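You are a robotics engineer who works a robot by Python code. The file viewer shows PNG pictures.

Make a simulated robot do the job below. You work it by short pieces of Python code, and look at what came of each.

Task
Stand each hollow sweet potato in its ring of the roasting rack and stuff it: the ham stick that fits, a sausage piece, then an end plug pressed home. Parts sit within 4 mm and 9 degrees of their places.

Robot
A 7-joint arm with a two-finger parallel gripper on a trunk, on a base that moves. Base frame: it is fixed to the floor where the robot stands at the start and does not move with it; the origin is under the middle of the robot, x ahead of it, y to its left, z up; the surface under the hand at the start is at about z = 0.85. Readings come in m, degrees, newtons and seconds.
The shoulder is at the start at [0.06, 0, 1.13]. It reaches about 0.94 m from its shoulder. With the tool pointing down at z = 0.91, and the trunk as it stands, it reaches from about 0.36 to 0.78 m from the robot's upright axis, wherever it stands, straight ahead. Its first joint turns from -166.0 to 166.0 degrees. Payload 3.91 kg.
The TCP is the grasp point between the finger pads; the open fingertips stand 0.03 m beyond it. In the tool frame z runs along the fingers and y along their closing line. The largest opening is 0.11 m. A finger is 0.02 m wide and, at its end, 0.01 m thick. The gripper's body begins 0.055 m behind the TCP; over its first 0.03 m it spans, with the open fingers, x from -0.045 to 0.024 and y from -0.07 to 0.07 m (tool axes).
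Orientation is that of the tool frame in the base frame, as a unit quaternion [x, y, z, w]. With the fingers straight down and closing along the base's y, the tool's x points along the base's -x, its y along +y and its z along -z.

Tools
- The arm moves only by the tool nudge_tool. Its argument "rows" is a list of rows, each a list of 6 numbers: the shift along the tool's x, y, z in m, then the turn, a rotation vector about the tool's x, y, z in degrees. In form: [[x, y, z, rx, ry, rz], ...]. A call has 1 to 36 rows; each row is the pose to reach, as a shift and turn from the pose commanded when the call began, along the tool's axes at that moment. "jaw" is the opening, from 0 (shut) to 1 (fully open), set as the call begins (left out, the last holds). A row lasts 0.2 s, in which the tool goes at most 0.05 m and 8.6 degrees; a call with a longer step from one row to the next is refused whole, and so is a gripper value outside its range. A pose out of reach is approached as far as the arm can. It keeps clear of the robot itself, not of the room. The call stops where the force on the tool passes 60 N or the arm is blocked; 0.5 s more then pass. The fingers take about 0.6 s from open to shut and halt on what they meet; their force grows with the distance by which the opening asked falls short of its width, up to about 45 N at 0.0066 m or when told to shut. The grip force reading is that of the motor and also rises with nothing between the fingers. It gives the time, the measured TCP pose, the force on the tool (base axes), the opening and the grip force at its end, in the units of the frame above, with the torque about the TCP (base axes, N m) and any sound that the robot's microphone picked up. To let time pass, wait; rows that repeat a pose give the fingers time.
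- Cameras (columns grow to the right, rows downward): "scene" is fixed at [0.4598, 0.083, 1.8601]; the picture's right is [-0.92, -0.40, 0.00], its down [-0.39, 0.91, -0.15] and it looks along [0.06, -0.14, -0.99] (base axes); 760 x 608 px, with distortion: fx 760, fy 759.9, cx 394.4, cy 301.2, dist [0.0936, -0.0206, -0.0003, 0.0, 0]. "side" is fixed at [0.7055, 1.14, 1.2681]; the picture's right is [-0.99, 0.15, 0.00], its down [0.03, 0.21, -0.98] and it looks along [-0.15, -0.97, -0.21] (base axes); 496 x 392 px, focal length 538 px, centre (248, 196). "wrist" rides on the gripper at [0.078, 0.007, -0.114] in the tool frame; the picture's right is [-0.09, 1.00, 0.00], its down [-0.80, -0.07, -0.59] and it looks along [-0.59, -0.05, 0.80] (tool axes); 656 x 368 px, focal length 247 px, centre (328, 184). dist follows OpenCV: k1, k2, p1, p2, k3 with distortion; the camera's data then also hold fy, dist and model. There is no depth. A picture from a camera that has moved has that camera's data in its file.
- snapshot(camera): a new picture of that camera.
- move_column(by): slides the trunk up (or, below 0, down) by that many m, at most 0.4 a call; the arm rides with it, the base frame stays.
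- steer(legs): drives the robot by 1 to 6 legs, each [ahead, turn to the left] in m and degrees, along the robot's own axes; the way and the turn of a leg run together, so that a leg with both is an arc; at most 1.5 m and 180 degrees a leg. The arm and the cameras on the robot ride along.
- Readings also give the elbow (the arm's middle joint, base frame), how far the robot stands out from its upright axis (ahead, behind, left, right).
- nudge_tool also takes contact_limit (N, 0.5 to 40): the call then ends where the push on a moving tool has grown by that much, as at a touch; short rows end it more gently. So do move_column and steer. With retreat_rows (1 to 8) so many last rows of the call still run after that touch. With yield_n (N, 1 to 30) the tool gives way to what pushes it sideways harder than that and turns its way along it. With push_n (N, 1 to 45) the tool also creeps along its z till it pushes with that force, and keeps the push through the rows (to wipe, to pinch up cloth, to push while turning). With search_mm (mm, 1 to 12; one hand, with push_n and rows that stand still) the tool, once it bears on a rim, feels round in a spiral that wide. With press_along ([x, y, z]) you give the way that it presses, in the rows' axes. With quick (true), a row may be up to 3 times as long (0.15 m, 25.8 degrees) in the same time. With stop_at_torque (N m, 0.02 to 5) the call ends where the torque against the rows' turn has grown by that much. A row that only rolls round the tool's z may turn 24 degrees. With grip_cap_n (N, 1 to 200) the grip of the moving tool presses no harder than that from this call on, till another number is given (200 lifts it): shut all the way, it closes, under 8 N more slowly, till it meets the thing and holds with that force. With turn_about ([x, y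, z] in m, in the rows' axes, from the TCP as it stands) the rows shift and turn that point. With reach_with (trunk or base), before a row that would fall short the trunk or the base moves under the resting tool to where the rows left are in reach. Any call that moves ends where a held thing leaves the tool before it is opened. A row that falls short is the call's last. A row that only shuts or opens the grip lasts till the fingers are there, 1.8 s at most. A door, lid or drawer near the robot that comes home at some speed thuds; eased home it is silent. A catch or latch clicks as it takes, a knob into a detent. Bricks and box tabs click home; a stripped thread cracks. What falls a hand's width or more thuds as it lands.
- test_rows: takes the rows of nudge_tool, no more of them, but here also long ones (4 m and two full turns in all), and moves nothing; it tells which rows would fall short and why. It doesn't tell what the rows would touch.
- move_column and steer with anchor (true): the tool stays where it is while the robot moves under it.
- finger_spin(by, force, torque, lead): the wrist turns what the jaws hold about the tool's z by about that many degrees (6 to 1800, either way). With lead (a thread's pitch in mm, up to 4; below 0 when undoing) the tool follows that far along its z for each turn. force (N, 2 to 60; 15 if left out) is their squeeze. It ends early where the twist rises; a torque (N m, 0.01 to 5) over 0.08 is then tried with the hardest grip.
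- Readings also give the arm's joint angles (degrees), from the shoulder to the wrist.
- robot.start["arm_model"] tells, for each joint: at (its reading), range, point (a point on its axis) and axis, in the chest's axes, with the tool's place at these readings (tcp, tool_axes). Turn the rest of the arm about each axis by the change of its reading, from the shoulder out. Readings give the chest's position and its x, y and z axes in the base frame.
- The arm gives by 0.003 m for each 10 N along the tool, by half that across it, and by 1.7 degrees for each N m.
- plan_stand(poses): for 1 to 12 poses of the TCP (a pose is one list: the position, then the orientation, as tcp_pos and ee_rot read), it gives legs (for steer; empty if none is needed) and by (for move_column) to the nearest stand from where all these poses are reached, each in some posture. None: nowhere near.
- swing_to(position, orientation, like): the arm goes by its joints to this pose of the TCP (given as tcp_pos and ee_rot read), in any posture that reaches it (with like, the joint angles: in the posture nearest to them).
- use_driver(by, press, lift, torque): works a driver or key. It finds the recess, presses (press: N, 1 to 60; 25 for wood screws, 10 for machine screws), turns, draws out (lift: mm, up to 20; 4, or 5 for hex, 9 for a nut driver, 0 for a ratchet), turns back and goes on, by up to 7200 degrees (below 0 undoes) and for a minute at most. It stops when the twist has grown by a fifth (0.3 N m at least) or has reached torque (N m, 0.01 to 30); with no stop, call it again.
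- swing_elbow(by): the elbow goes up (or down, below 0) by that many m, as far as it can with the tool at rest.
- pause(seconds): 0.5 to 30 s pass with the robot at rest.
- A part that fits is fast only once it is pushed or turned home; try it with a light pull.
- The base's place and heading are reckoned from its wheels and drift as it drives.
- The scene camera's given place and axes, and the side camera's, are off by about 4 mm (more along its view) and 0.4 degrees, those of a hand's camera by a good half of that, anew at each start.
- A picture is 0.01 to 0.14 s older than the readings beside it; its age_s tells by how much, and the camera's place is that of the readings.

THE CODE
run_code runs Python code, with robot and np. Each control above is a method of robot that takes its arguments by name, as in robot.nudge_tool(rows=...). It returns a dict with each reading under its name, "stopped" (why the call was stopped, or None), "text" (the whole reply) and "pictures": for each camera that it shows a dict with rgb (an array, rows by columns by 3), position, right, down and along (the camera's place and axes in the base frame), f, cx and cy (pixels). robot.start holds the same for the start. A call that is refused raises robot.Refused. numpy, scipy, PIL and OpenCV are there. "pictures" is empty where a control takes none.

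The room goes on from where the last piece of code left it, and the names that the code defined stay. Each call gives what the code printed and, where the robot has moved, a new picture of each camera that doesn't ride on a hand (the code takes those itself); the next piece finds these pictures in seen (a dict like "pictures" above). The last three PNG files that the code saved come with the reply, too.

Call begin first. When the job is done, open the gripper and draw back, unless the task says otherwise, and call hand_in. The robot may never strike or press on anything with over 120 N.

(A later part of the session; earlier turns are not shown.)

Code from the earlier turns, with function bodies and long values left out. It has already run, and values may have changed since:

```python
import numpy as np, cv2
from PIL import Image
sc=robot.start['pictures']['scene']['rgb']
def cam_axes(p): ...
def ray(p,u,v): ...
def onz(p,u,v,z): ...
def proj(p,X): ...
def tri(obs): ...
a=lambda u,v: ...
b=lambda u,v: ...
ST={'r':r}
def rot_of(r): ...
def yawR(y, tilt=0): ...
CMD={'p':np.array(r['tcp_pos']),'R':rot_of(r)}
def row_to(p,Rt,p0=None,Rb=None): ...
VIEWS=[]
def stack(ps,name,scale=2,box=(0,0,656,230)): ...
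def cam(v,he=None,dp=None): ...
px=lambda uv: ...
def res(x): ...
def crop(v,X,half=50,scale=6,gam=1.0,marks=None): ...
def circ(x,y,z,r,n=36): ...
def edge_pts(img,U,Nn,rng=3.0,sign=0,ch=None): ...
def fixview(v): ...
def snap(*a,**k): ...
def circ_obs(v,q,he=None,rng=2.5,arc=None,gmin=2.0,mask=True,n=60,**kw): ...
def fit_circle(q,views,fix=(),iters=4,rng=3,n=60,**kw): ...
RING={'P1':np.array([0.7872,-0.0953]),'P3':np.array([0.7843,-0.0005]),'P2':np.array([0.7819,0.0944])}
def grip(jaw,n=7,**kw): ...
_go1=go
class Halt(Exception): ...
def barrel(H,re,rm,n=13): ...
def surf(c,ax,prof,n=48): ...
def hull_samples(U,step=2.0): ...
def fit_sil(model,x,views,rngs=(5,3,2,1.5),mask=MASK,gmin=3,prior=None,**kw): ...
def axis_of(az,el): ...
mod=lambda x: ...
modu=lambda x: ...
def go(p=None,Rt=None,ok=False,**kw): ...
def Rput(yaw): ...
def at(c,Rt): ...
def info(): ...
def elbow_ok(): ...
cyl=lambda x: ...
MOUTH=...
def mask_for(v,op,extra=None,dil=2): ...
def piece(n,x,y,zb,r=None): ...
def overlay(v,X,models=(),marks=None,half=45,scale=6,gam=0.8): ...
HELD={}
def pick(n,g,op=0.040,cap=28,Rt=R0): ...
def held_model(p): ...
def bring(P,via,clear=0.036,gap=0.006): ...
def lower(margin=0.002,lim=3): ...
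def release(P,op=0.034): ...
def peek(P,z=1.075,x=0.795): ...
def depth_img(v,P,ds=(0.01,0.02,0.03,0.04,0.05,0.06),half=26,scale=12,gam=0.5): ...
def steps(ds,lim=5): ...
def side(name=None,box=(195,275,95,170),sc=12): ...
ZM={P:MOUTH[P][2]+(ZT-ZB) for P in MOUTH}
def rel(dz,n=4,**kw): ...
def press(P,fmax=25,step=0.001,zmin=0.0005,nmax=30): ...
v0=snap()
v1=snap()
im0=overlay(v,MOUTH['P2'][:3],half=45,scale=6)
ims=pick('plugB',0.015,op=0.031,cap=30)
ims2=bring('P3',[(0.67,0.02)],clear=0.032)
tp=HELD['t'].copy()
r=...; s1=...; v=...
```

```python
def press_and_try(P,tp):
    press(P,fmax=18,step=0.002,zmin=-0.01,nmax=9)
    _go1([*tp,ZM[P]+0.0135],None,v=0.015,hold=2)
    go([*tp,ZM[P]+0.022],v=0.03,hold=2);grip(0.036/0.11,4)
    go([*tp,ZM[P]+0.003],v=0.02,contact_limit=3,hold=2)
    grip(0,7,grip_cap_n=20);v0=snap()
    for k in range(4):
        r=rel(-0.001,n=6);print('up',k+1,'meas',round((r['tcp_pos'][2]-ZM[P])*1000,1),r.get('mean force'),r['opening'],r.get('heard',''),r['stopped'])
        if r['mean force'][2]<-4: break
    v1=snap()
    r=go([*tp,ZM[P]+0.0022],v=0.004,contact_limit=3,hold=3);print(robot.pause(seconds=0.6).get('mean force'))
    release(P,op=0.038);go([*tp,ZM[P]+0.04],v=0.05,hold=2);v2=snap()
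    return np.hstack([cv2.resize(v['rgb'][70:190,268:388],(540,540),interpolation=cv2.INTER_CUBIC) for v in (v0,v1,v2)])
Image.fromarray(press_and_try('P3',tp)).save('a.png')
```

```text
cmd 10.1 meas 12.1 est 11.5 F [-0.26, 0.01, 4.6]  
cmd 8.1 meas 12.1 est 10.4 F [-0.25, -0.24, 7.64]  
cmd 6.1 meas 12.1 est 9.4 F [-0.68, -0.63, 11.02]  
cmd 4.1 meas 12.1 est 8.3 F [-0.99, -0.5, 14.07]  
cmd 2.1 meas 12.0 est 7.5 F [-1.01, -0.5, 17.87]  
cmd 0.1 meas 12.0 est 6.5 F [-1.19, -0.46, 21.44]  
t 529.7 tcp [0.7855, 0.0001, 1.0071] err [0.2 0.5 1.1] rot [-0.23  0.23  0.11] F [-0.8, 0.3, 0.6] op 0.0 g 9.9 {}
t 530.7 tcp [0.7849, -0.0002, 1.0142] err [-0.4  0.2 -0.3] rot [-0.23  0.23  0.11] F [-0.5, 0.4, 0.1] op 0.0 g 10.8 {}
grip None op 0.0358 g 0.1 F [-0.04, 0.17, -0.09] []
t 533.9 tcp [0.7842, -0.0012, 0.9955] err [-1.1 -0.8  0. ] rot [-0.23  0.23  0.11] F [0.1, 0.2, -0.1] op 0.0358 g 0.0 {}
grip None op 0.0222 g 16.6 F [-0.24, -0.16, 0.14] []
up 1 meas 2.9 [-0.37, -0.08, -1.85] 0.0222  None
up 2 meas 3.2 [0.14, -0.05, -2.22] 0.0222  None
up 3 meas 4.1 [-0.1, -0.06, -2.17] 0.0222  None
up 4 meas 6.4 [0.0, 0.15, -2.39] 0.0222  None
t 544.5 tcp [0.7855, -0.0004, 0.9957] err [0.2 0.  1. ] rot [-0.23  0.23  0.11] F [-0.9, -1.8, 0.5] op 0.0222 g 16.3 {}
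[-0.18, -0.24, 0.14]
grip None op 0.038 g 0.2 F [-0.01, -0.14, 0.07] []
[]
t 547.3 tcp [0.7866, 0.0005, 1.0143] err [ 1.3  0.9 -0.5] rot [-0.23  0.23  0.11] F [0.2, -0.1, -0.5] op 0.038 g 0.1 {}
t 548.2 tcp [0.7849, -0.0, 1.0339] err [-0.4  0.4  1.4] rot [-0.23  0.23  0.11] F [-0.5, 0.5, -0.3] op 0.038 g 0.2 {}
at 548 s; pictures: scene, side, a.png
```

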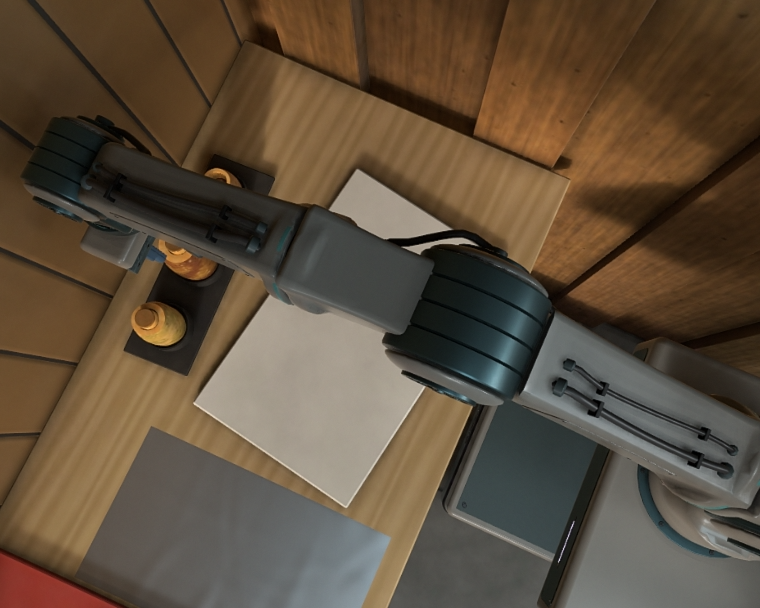

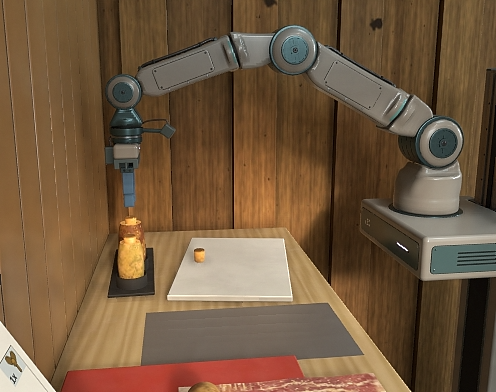

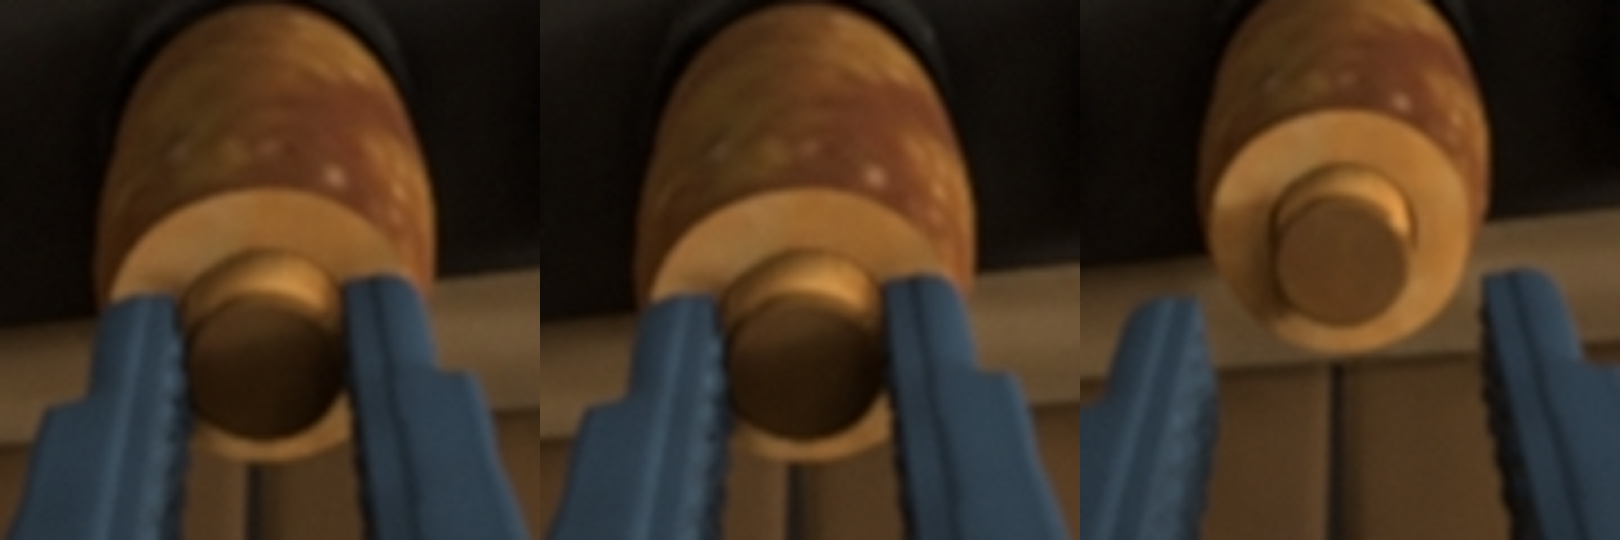

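```python
go([0.70,-0.01,1.03])
ims=pick('plugA',0.015,op=0.036,cap=30);ims2=bring('P1',[(0.66,-0.05)],clear=0.015)
Image.fromarray(np.hstack([i[:540,:540] for i in ims[1:]+ims2])).save('a.png');print(HELD)
```

```text
t 549.9 tcp [0.6997, -0.0111, 1.0307] err [-0.3 -1.1  0.7] rot [-0.23  0.11  0.11] F [0.3, 0.1, 0.8] op 0.038 g 0.1 {}
t 551.3 tcp [0.6379, -0.0176, 1.031] err [-1.4 -0.6  0.9] rot [-0.23  0.11  0.11] F [0.2, -0.9, 0.0] op 0.0358 g 0.1 {}
t 553.6 tcp [0.639, -0.0166, 0.9281] err [-0.3  0.4 -1.4] rot [-0.23  0.11  0.11] F [-0.5, 0.2, -0.7] op 0.0358 g 0.1 {}
seen [ 0.6391 -0.017   0.0117] shift mm [-0.2407  0.0336] 0.21 58
t 555.0 tcp [0.6396, -0.0168, 0.9066] err [ 0.5  0.2 -0.9] rot [-0.23  0.11  0.11] F [0.5, 0.1, -0.8] op 0.0358 g 0.0 {}
grip None op 0.0217 g 26.9 F [-0.04, -0.22, 0.22] []
t 558.1 tcp [0.6405, -0.016, 0.9129] err [1.4 1.  0.4] rot [-0.23  0.11  0.11] F [-0.2, 0.0, 0.3] op 0.0217 g 26.5 {}
in hand dx mm 0.48234295173188446 0.21 37
t 558.8 tcp [0.6406, -0.0171, 0.9224] err [ 1.3 -0.2 -0.1] rot [-0.23  0.11  0.11] F [-0.3, 0.1, -0.4] op 0.0217 g 26.7 {}
t 559.9 tcp [0.6604, -0.0504, 0.9225] err [ 0.4 -0.4  0. ] rot [-0.23  0.11  0.11] F [-1.1, 0.3, 0.9] op 0.0217 g 27.2 {}
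t 562.0 tcp [0.7152, -0.0947, 0.922] err [ 0.2  0.6 -0.5] rot [-0.23  0.11  0.11] F [-0.4, -0.8, 0.1] op 0.0217 g 26.9 {}
t 563.6 tcp [0.7212, -0.095, 0.9985] err [-0.8  0.3  0. ] rot [-0.23  0.11  0.11] F [0.7, 1.4, -0.3] op 0.0217 g 27.0 {}
t 565.9 tcp [0.7886, -0.096, 0.9985] err [ 1.6 -0.2  0. ] rot [-0.23  0.11  0.11] F [0.7, -0.4, 0.8] op 0.0217 g 27.3 {}
mouth seen [ 0.7872 -0.095 ] shift mm [-0.3456  0.3408] 0.07 35
t 567.3 tcp [0.7877, -0.0955, 0.9861] err [ 1.  -0.  -0.4] rot [-0.23  0.11  0.11] F [-0.2, -0.4, -0.5] op 0.0217 g 27.7 {}
mouth seen [ 0.7876 -0.0947] shift mm [0.0836 0.5566] 0.09 32
{'n': 'plugA', 'g': 0.015, 'dx': np.float64(0.00048234295173188446), 'dzb': -0.04749999999999999, 't': array([ 0.7871, -0.0952]), 'zh': np.float64(0.9805), 'P': 'P1'}
at 567 s; pictures: scene, side, a.png
```

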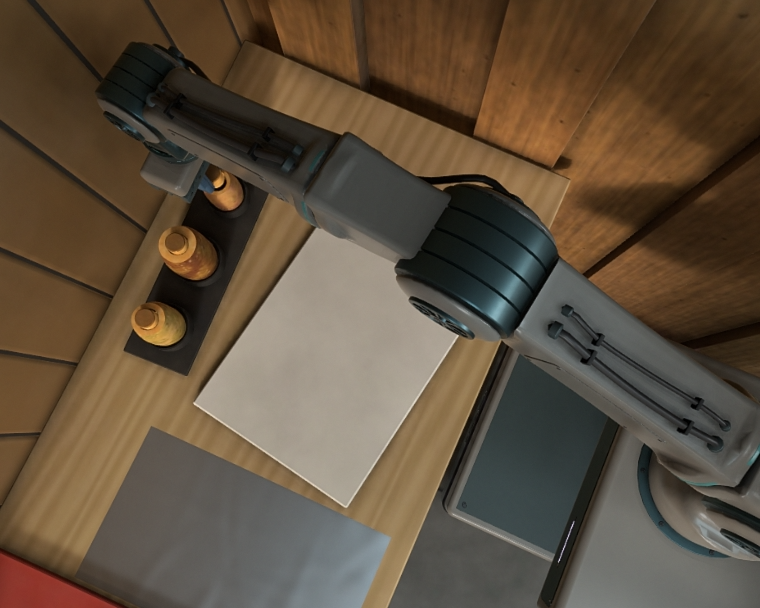

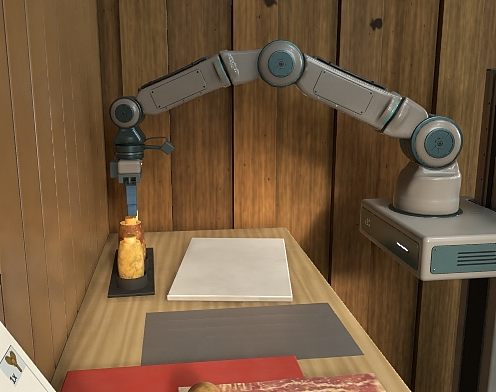

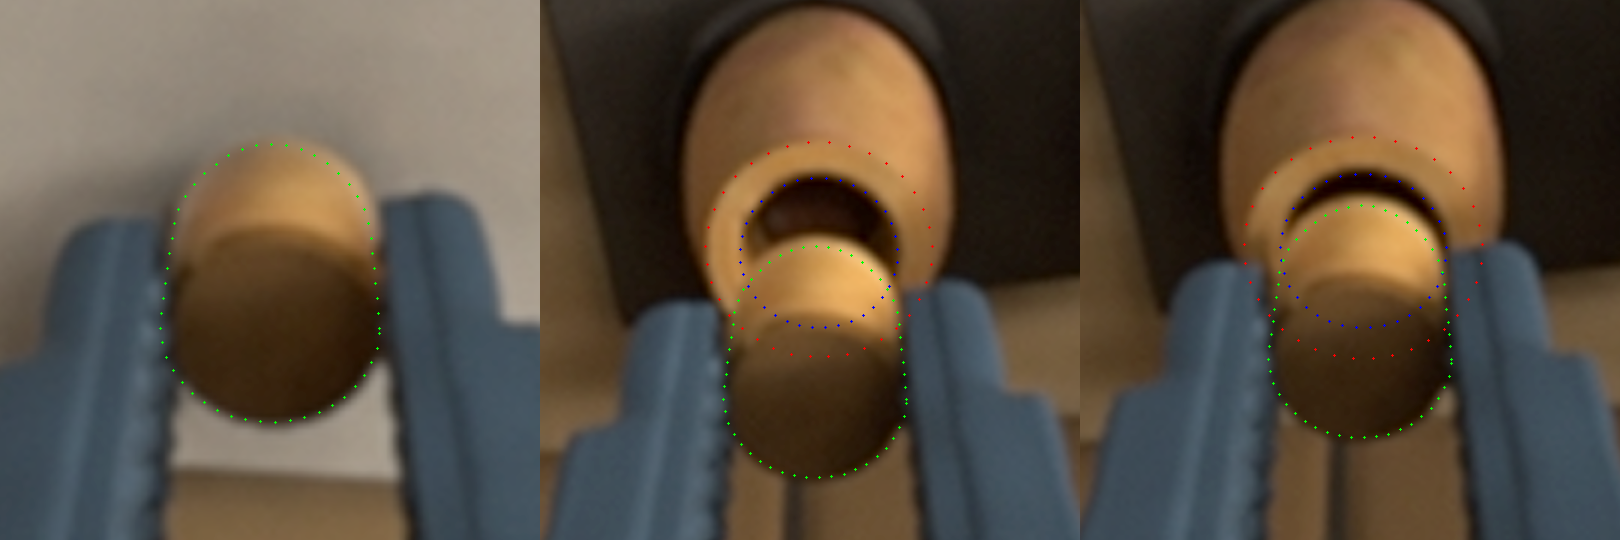

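```python
tp=HELD['t'].copy()
r=steps([-0.003,0.002,0.006,0.010,0.013])
if not r['stopped']:
    r=grip(0.036/0.11,5);print(r.get('heard'));go([*tp,ZM['P1']+0.022],v=0.03,hold=2);v=snap()
    grip(0,5,grip_cap_n=30)
    r=go([*tp,ZM['P1']+0.005],v=0.004,contact_limit=2.5);print('tips over mouth mm',(CMD['p'][2]-ZM['P1'])*1000,robot.pause(seconds=0.6).get('mean force'))
    Image.fromarray(overlay(v,MOUTH['P1'][:3],half=55,scale=6)).save('a.png')
```

```text
t 568.5 tcp [0.787, -0.0955, 0.9836] err [-0.1 -0.3  0.1] rot [-0.23  0.11  0.11] F [0.7, 0.4, 0.2] op 0.0217 g 26.6 {}
  depth -3.0 meanF [-0.07, -0.11, -0.16] M [-0.02, 0.0, -0.01]
t 570.1 tcp [0.787, -0.0954, 0.977] err [-0.1 -0.2 -1.5] rot [-0.23  0.11  0.11] F [0.2, 0.2, 0.1] op 0.0217 g 26.3 {}
  depth 2.2 meanF [0.2, -0.53, -0.26] M [0.0, 0.05, -0.01]
t 571.5 tcp [0.7883, -0.0952, 0.9758] err [1.2 0.  1.3] rot [-0.23  0.11  0.11] F [0.5, -0.3, -0.4] op 0.0217 g 26.3 {}
  depth 5.8 meanF [-0.12, 0.18, -0.27] M [-0.03, 0.02, -0.01]
t 572.9 tcp [0.7875, -0.0948, 0.9713] err [0.4 0.4 0.8] rot [-0.23  0.11  0.11] F [0.3, 0.2, 0.7] op 0.0217 g 26.9 {}
  depth 9.9 meanF [0.09, -0.05, -0.08] M [0.02, -0.03, 0.0]
t 574.1 tcp [0.7868, -0.095, 0.9674] err [-0.3  0.2 -0.1] rot [-0.23  0.11  0.11] F [-1.0, 0.1, 0.3] op 0.0217 g 26.6 {}
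  depth 13.0 meanF [0.0, 0.19, -0.21] M [-0.03, -0.01, 0.02]
grip None op 0.036 g 0.0 F [-0.01, -0.02, -0.06] []
None
t 577.2 tcp [0.7869, -0.0956, 0.9879] err [-0.2 -0.4  0.4] rot [-0.23  0.11  0.11] F [1.0, -0.3, 0.0] op 0.036 g 0.0 {}
grip None op 0.0 g 12.1 F [0.25, 0.01, -0.07] []
STOP/FORCE: stopped in row 18: the force on the tool changed by as much as was asked; the commanded pose now lies on the row's line, as far along as the tool got
t 583.5 tcp [0.7875, -0.0954, 0.9773] err [ 0.4 -0.2  6.8] rot [-0.23  0.11  0.11] F [0.5, -0.4, 1.4] op 0.0 g 11.6 {'heard': 'snap'}
tips over mouth mm 11.799771582843288 [-0.08, 0.1, 1.29]
at 584 s; pictures: scene, side, a.png
```

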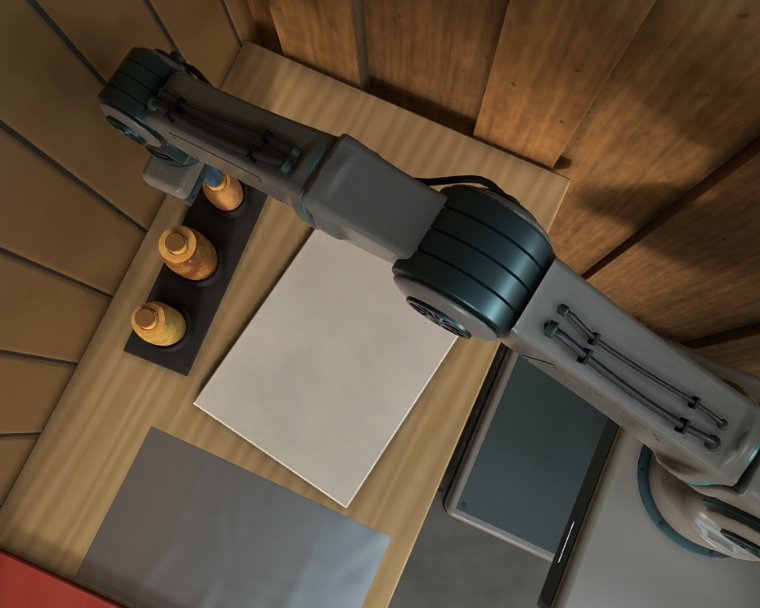

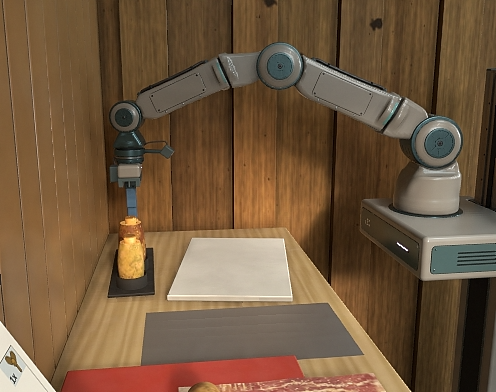

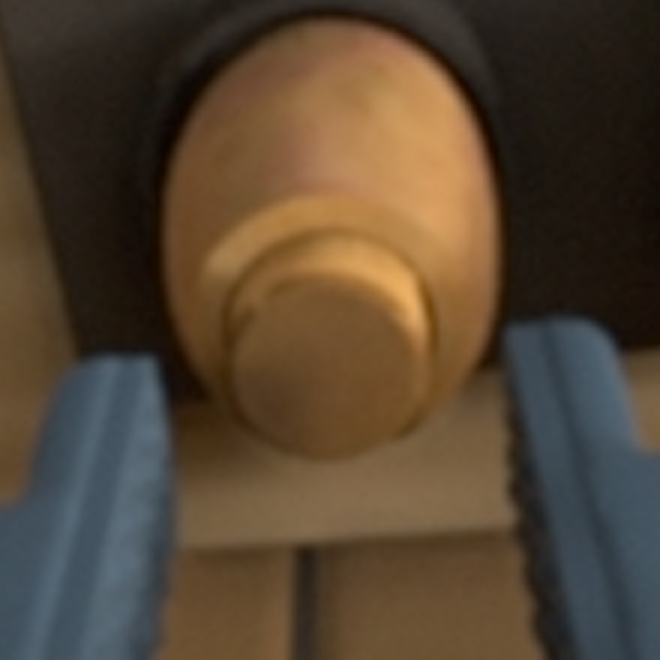

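```python
Image.fromarray(press_and_try('P1',tp)).save('a.png')
go([*tp,1.04],v=0.06);grip(1,4)
j0=len(VIEWS)
for P in ([0.78,-0.095,1.035],[0.78,0,1.035],[0.78,0.094,1.035],[0.72,0.05,1.03],[0.72,-0.05,1.03]):
    go(P,hold=2);snap()
go([0.66,0.0,1.03]);go([0.66,0.0,0.96],yawR(0,0),hold=2);vlow=snap()
FV=VIEWS[j0:j0+5]
for n in MOUTH:
    q=fit_circle(MOUTH[n],FV,fix=(3,),gmin=4,arc=(-0.3,1));t=fit_circle([*MOUTH[n][:2],MOUTH[n][2]+0.012,0.011],FV,gmin=5,sign=1,rng=2)
    print(n,'mouth',q,'off ring mm',(q[0][:2]-RING[n])*1000,'plug top',t)
stack([FV[1],FV[4],vlow],'b.png')
```

```text
cmd 9.8 meas 11.8 est 11.1 F [1.68, 0.48, 4.49]  
cmd 7.8 meas 11.8 est 9.9 F [1.36, 0.66, 7.06]  
cmd 5.8 meas 11.8 est 9.1 F [1.46, 0.88, 11.09]  
cmd 3.8 meas 11.8 est 8.1 F [1.7, 0.87, 14.38]  
cmd 1.8 meas 11.8 est 7.1 F [0.96, 0.77, 17.54]  
cmd -0.2 meas 11.8 est 6.1 F [0.93, 0.69, 20.85]  
t 592.5 tcp [0.7872, -0.0955, 0.9793] err [ 0.1 -0.3  0.3] rot [-0.23  0.23  0.  ] F [-0.8, 0.2, 0.3] op 0.0 g 11.8 {}
t 593.4 tcp [0.7868, -0.0945, 0.9878] err [-0.3  0.7  0.3] rot [-0.23  0.23  0.  ] F [-0.5, 0.6, -0.2] op 0.0 g 11.7 {}
grip None op 0.036 g 0.1 F [0.1, -0.17, 0.06] []
t 596.2 tcp [0.7876, -0.0963, 0.967] err [ 0.5 -1.1 -1.5] rot [-0.23  0.23  0.  ] F [0.9, -0.9, -0.6] op 0.036 g 0.0 {}
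grip None op 0.0221 g 16.7 F [-0.1, -0.11, 0.27] []
up 1 meas 1.8 [-0.17, 0.02, -0.23] 0.0221  None
up 2 meas 3.8 [-0.04, -0.18, -1.3] 0.0221  None
up 3 meas 4.2 [-0.13, -0.08, -1.01] 0.0221  None
up 4 meas 5.1 [-0.08, -0.06, -1.15] 0.0221  None
t 606.6 tcp [0.7862, -0.0954, 0.9683] err [-0.9 -0.2  0.6] rot [-0.23  0.23  0.  ] F [0.3, -0.5, 0.3] op 0.0221 g 17.0 {}
[0.0, -0.01, 0.52]
grip None op 0.0381 g 0.1 F [0.08, 0.03, 0.11] []
[]
t 609.6 tcp [0.7865, -0.0961, 0.9875] err [-0.5 -0.8 -0.3] rot [-0.23  0.11  0.  ] F [-0.2, 0.2, -0.3] op 0.0381 g 0.0 {}
t 610.5 tcp [0.7871, -0.0943, 1.0048] err [-0.   0.9 -0.7] rot [-0.23  0.23  0.  ] F [-0.6, -0.2, 0.4] op 0.0381 g 0.0 {}
t 611.8 tcp [0.7878, -0.0963, 1.0395] err [ 0.7 -1.1 -0.5] rot [-0.23  0.23  0.  ] F [0.2, 0.9, 0.6] op 0.0381 g 0.1 {}
grip None op 0.1097 g 0.1 F [0.01, -0.09, 0.19] []
t 613.8 tcp [0.7803, -0.0959, 1.0343] err [ 0.3 -0.9 -0.7] rot [-0.23  0.23  0.  ] F [0.1, -0.5, -0.2] op 0.1097 g 0.2 {}
t 615.5 tcp [0.7793, 0.0004, 1.0348] err [-0.7  0.4 -0.2] rot [-0.23  0.23  0.  ] F [0.5, -0.2, 0.1] op 0.1097 g 0.0 {}
t 617.2 tcp [0.7793, 0.094, 1.0345] err [-0.7  0.  -0.5] rot [-0.23  0.23  0.  ] F [-0.6, -0.5, 0.0] op 0.1097 g 0.1 {}
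t 618.9 tcp [0.7202, 0.049, 1.0304] err [ 0.2 -1.   0.4] rot [-0.23  0.11  0.  ] F [-0.1, 0.0, 0.0] op 0.1097 g 0.0 {}
t 620.8 tcp [0.7198, -0.0499, 1.0285] err [-0.2  0.1 -1.5] rot [-0.23  0.23  0.  ] F [-0.1, 0.7, 0.6] op 0.1097 g 0.1 {}
t 622.3 tcp [0.6602, -0.0003, 1.0285] err [ 0.2 -0.3 -1.5] rot [-0.46  0.11  0.  ] F [0.5, -0.1, 0.0] op 0.1097 g 0.0 {}
t 623.5 tcp [0.6597, -0.0006, 0.9592] err [-0.3 -0.6 -0.8] rot [-0.34  0.23  0.11] F [-0.5, 0.3, 0.3] op 0.1097 g 0.0 {}
P1 mouth (array([ 0.7874, -0.0946,  0.9324,  0.0172]), 0.23, 123) off ring mm [0.1569 0.7432] plug top (array([ 0.7877, -0.096 ,  0.9417,  0.0115]), 0.21, 97)
P2 mouth (array([0.783 , 0.0935, 0.946 , 0.0198]), 0.31, 124) off ring mm [ 1.099  -0.8527] plug top (array([0.7831, 0.0936, 0.9573, 0.0118]), 0.29, 213)
P3 mouth (array([ 0.7871, -0.0009,  0.9595,  0.0225]), 0.3, 156) off ring mm [ 2.8173 -0.3912] plug top (array([ 0.7865, -0.001 ,  0.9713,  0.0119]), 0.31, 199)
at 623 s; pictures: scene, side, a.png, b.png
```

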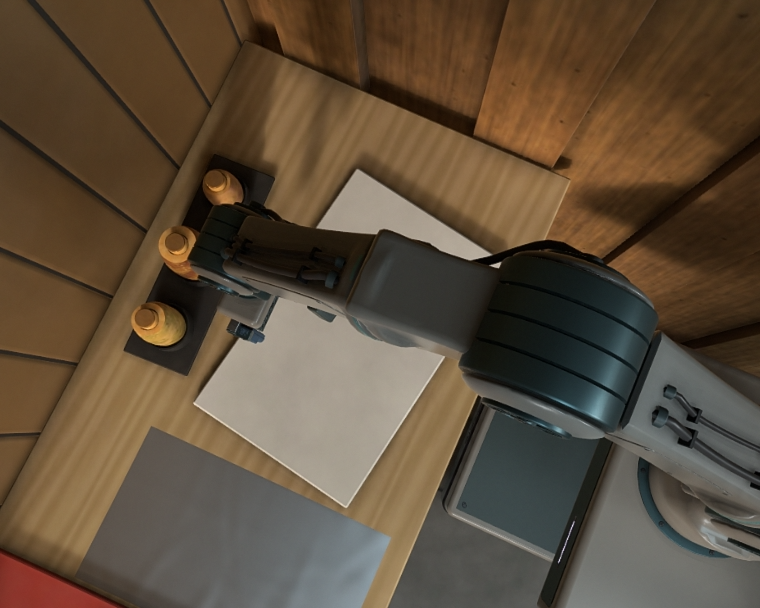

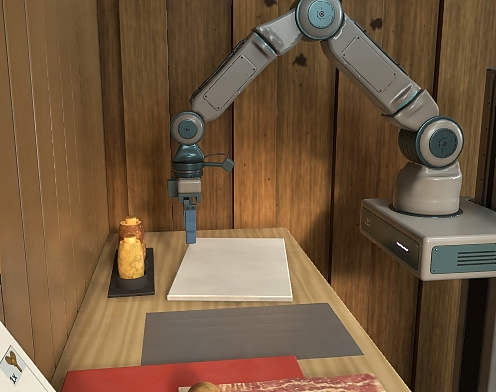

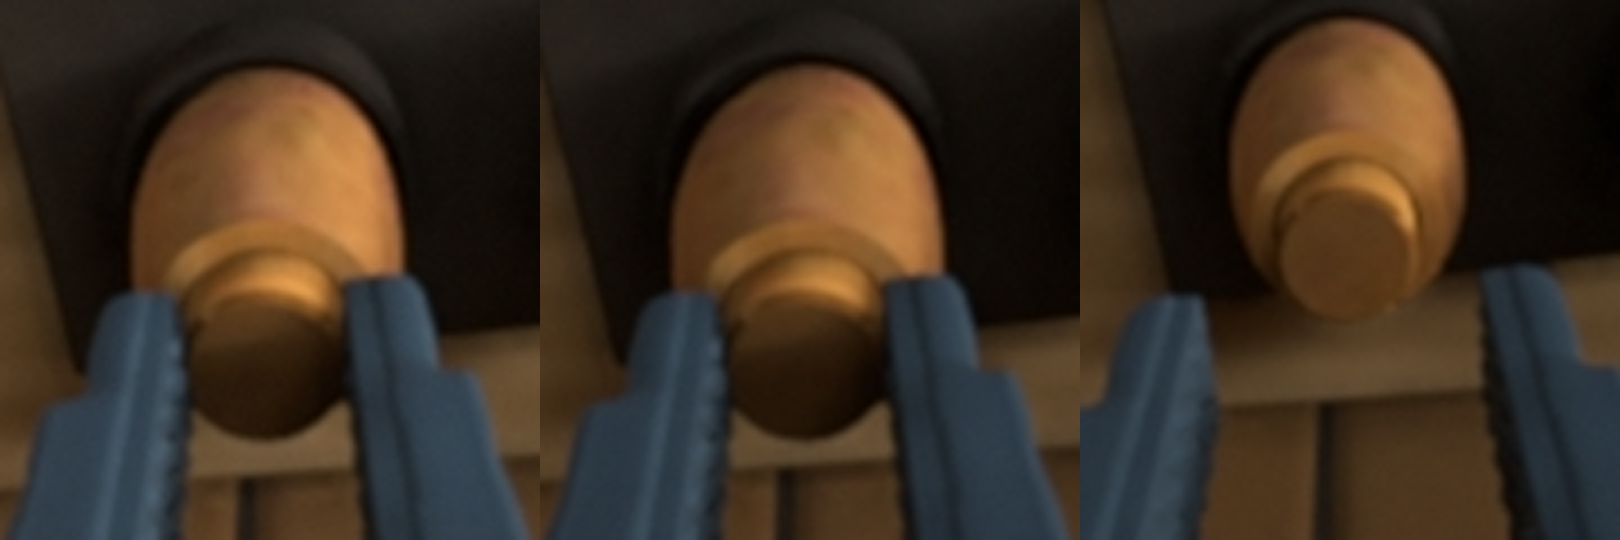

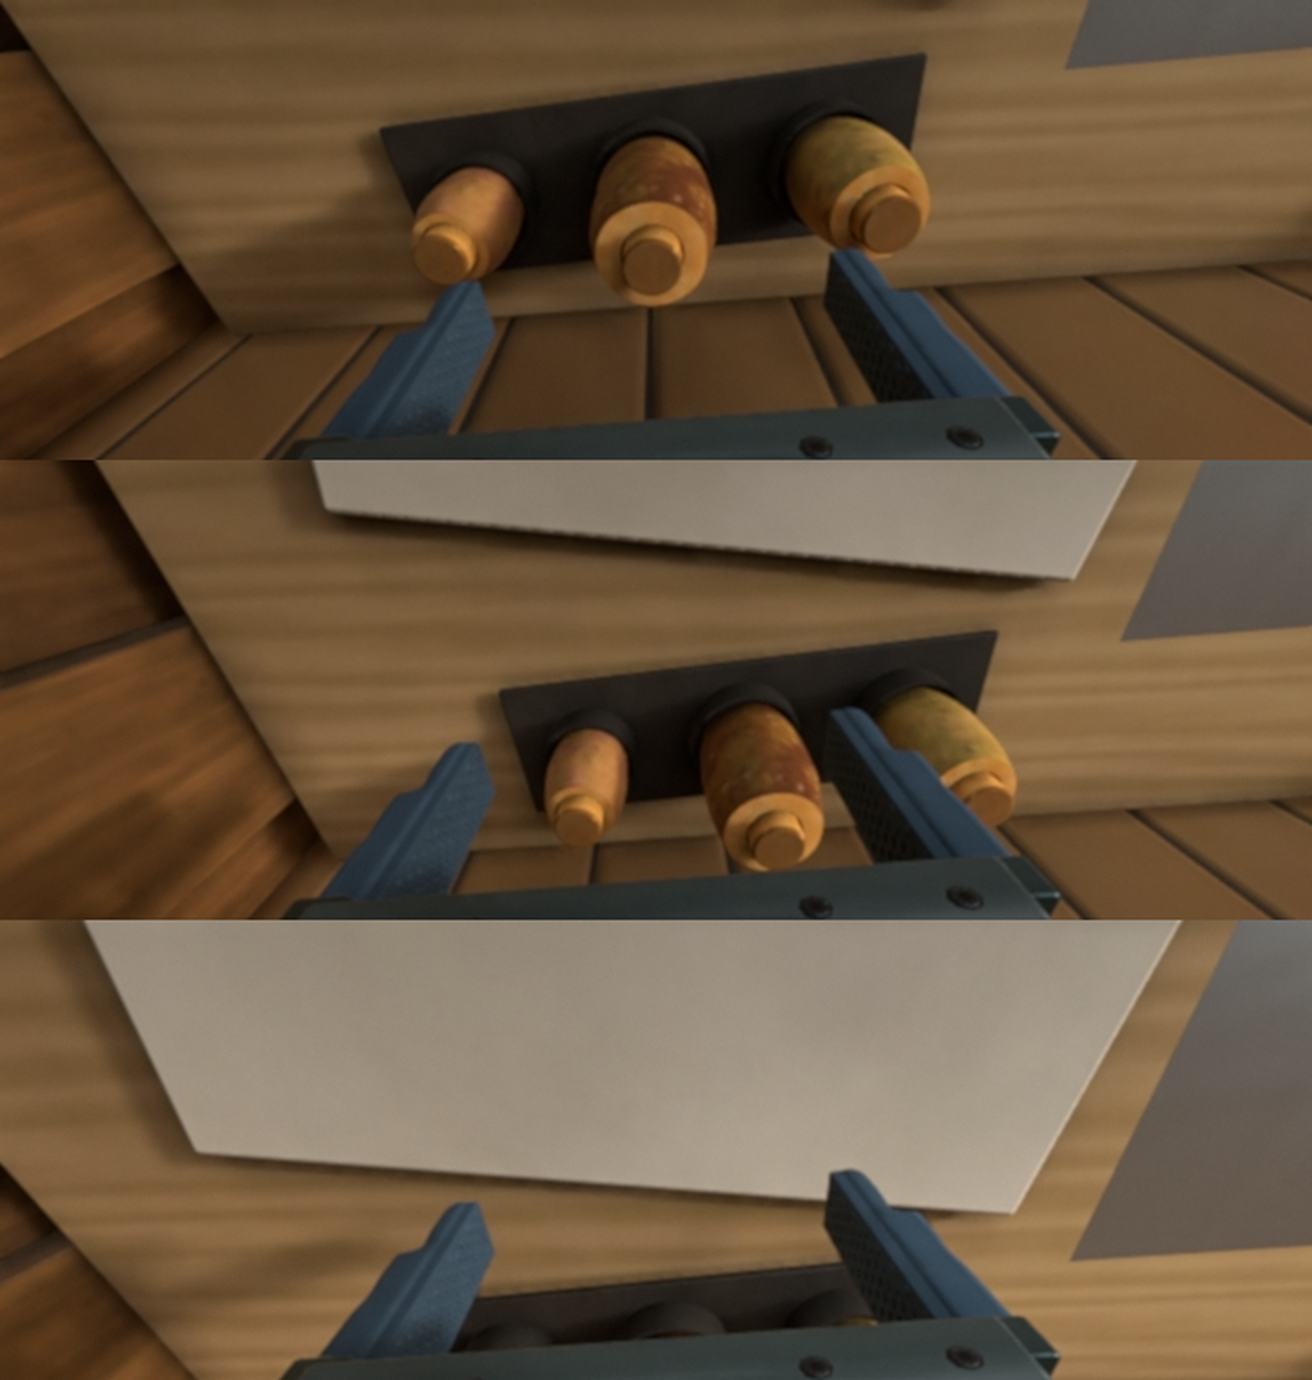

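```python
go([0.66,0.0,1.035]);tp=np.array([0.7867,-0.0012])
go([*tp,1.035],jaw=0.036/0.11,hold=2);go([*tp,ZM['P3']+0.003],v=0.025,contact_limit=3,hold=2)
grip(0,7,grip_cap_n=20)
go([*tp,ZM['P3']+0.0062],v=0.004,hold=2);tp2=tp+[-0.002,0.0003]
go([*tp2,ZM['P3']+0.0062],v=0.004,hold=3);print(ST['r'].get('mean force'))
go([*tp2,ZM['P3']+0.0024],v=0.004,contact_limit=3,hold=3);print(robot.pause(seconds=0.6).get('mean force'))
release('P3',op=0.038);go([*tp2,1.035],v=0.05);grip(1,4)
j0=len(VIEWS)
for P in ([0.78,-0.095,1.035],[0.78,0,1.035],[0.78,0.094,1.035],[0.72,0.05,1.03],[0.72,-0.05,1.03]):
    go(P,hold=2);snap()
FV=VIEWS[j0:j0+5]
for n in MOUTH:
    q=fit_circle(MOUTH[n],FV,fix=(3,),gmin=4,arc=(-0.3,1));t=fit_circle([*MOUTH[n][:2],MOUTH[n][2]+0.012,0.011],FV,gmin=5,sign=1,rng=2)
    print(n,'mouth',q,'off ring mm',(q[0][:2]-RING[n])*1000,'plug top',t)
go([0.60,0.05,1.08]);go([0.48,0.13,1.15],hold=2);print(ST['r']['text'])
stack([FV[1],FV[3]],'a.png')
sc2=robot.snapshot(camera='scene')['pictures']['scene']['rgb']
Image.fromarray(np.hstack([sc[140:390,105:300],sc2[140:390,105:300]])).resize((1560,1000),Image.LANCZOS).save('b.png')
```

```text
t 624.9 tcp [0.6602, -0.0005, 1.0351] err [ 0.2 -0.5  0.1] rot [-0.34  0.23  0.11] F [1.1, -0.1, 0.2] op 0.1097 g 0.1 {}
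t 627.4 tcp [0.7866, 0.0007, 1.0351] err [-0.1  1.9  0.1] rot [0.   0.34 0.  ] F [0.1, 0.2, 0.2] op 0.0617 g 0.1 {}
t 629.5 tcp [0.787, -0.0018, 0.9966] err [ 0.3 -0.6  1.1] rot [0.11 0.23 0.  ] F [1.0, -0.4, -0.3] op 0.0356 g 0.1 {}
grip None op 0.0221 g 17.2 F [-0.29, -0.1, 0.23] []
t 633.4 tcp [0.7866, -0.0008, 0.9984] err [-0.1  0.4 -0.3] rot [0.   0.34 0.  ] F [0.0, 0.5, -2.0] op 0.0221 g 17.1 {}
t 634.7 tcp [0.7855, -0.0004, 0.9977] err [ 0.8  0.5 -1. ] rot [0.   0.34 0.  ] F [-0.4, 0.1, -2.9] op 0.0221 g 17.1 {}
[0.6, 0.26, -2.79]
t 636.5 tcp [0.7843, -0.0007, 0.9966] err [-0.4  0.2  1.7] rot [0.   0.23 0.  ] F [0.7, -0.1, 2.6] op 0.0221 g 17.6 {}
[0.55, 0.48, 2.6]
grip None op 0.0378 g 0.1 F [0.25, -0.03, 0.29] []
[]
t 639.5 tcp [0.7844, -0.0002, 1.0159] err [-0.3  0.7  0.8] rot [0.   0.23 0.  ] F [-0.3, 0.0, -0.5] op 0.0378 g 0.0 {}
t 640.5 tcp [0.784, -0.0008, 1.0347] err [-0.7  0.1 -0.3] rot [0.   0.23 0.  ] F [-1.3, -0.1, -0.3] op 0.0378 g 0.0 {}
grip None op 0.11 g 0.1 F [-0.04, -0.19, 0.03] []
t 643.7 tcp [0.7805, -0.0941, 1.0346] err [ 0.5  0.9 -0.4] rot [0.11 0.23 0.  ] F [0.5, 0.5, -0.4] op 0.11 g 0.0 {}
t 645.5 tcp [0.7788, 0.0013, 1.0347] err [-1.2  1.3 -0.3] rot [0.   0.23 0.  ] F [0.1, -0.4, -0.3] op 0.11 g 0.1 {}
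t 647.1 tcp [0.7806, 0.0933, 1.0357] err [ 0.6 -0.7  0.7] rot [0.   0.23 0.  ] F [-0.2, -0.6, 0.4] op 0.11 g 0.0 {}
t 648.8 tcp [0.7194, 0.0483, 1.0292] err [-0.6 -1.7 -0.8] rot [0.   0.11 0.  ] F [-0.8, -0.2, -0.1] op 0.11 g 0.1 {}
t 650.7 tcp [0.7202, -0.0503, 1.0306] err [ 0.2 -0.3  0.6] rot [0.11 0.23 0.  ] F [-0.5, -0.5, -0.2] op 0.11 g 0.1 {}
P1 mouth (array([ 0.7875, -0.0948,  0.9322,  0.0172]), 0.25, 117) off ring mm [0.2663 0.4758] plug top (array([ 0.7881, -0.0965,  0.9415,  0.0117]), 0.28, 106)
P2 mouth (array([0.7828, 0.0934, 0.9462, 0.0198]), 0.26, 124) off ring mm [ 0.8982 -1.0422] plug top (array([0.7828, 0.0935, 0.9575, 0.0118]), 0.35, 206)
P3 mouth (array([ 0.7858, -0.0007,  0.9591,  0.0225]), 0.36, 146) off ring mm [ 1.4682 -0.1623] plug top (array([ 0.785 , -0.0008,  0.9711,  0.0119]), 0.32, 211)
t 653.0 tcp [0.599, 0.0495, 1.0799] err [-1.  -0.5 -0.1] rot [0.   0.11 0.  ] F [-0.3, 0.3, 0.1] op 0.11 g 0.1 {}
t 655.3 tcp [0.4799, 0.1301, 1.15] err [-0.1  0.1  0. ] rot [0.   0.23 0.  ] F [-0.1, -0.7, 0.6] op 0.11 g 0.0 {}
clock: 655.3
tcp_pos: [0.4799, 0.1301, 1.15]
ee_rot: [0.0, 1.0, 0.0, -0.002]
ft_force: [-0.1, -0.7, 0.6]
mean force: [-0.49, 0.34, -0.24]
moment: [0.03, -0.01, 0.05]
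opening: 0.11
grip_force: 0.0
joint angles: [-15.3, 4.9, 4.5, 116.4, -0.4, 58.8, 19.9]
elbow: [0.1825, 0.023, 1.5039]
joints allow a turn about the tool's z of: [150.0, -190.0]
trunk travel left (down, up): [-0.575, 0.035]
robot x, y, heading: [0.0557, -0.0006, -0.1]
stands out: [0.48, 0.25, 0.258, 0.258]
chest position: [0.0539, 0.0006, 1.1293]
chest axes: [[1.0, -0.0002, -0.0001], [0.0002, 1.0, -0.0001], [0.0001, 0.0001, 1.0]]
at 655 s; pictures: scene, side, a.png, b.png
```

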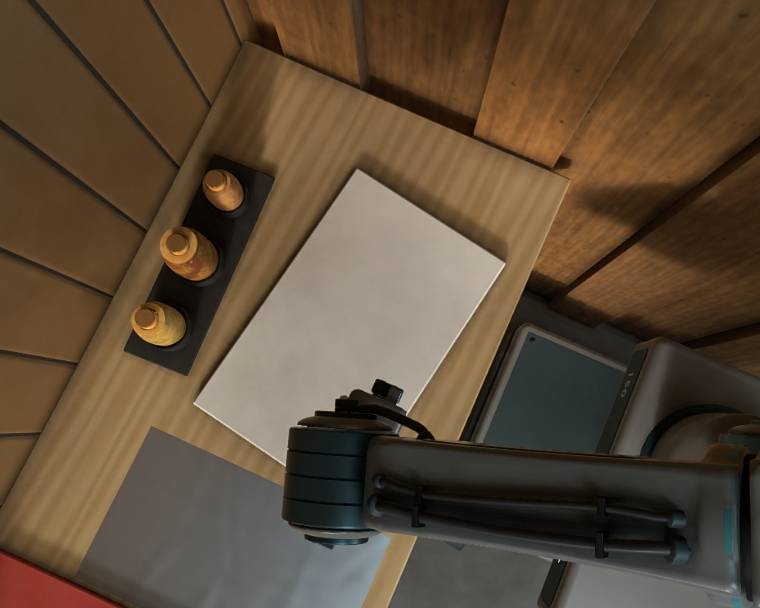

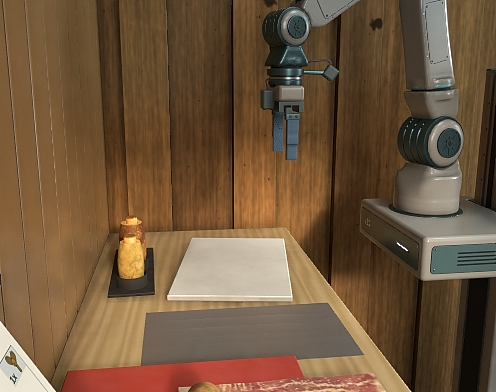

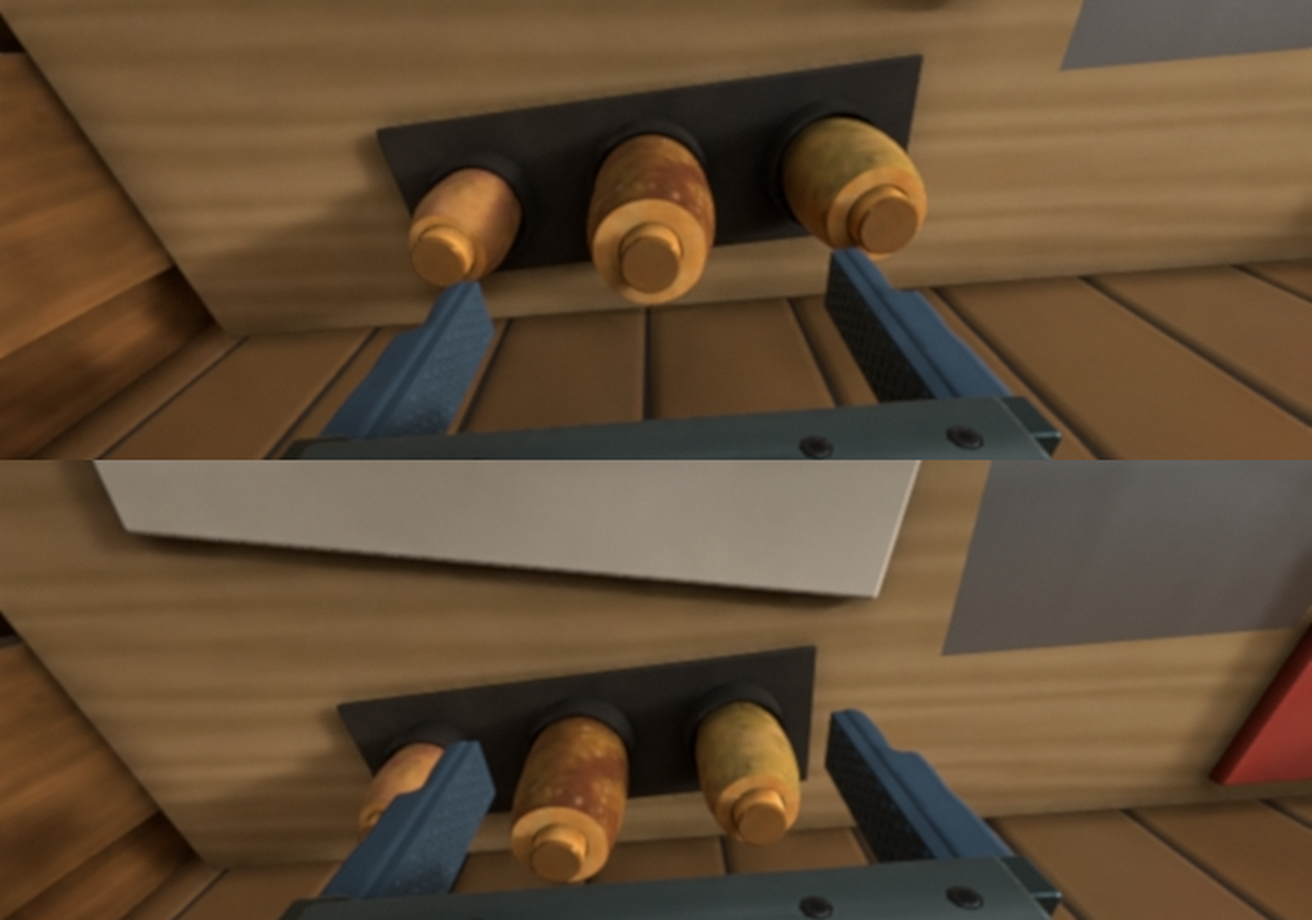

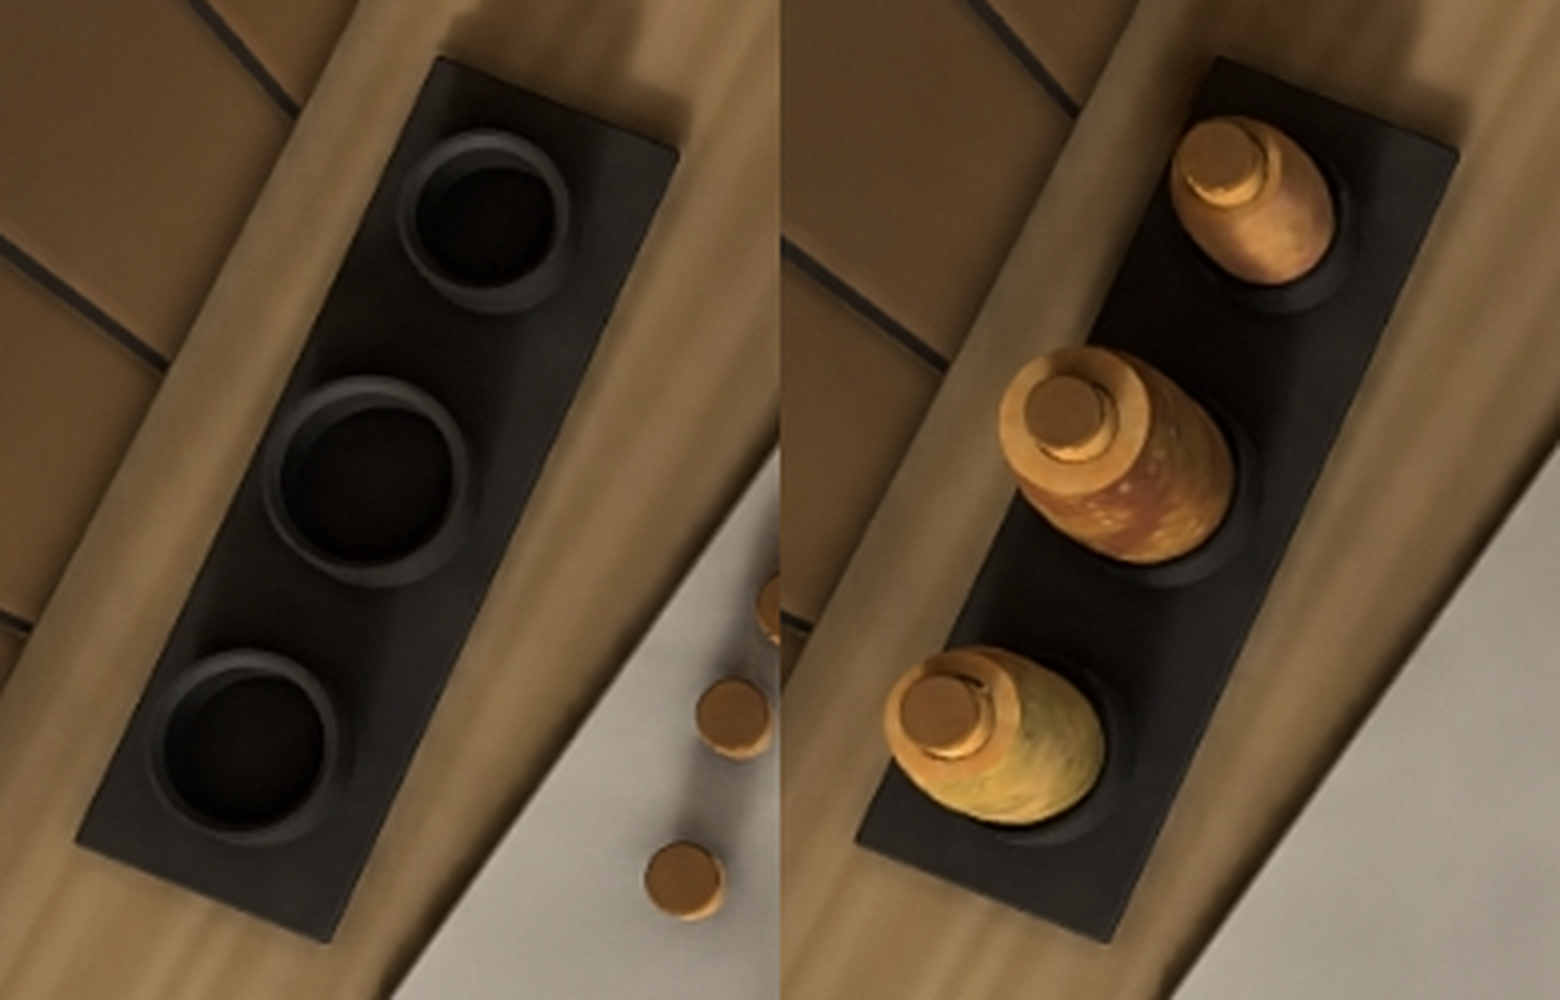

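Request:
hand_in()

```text
Handed in.
```

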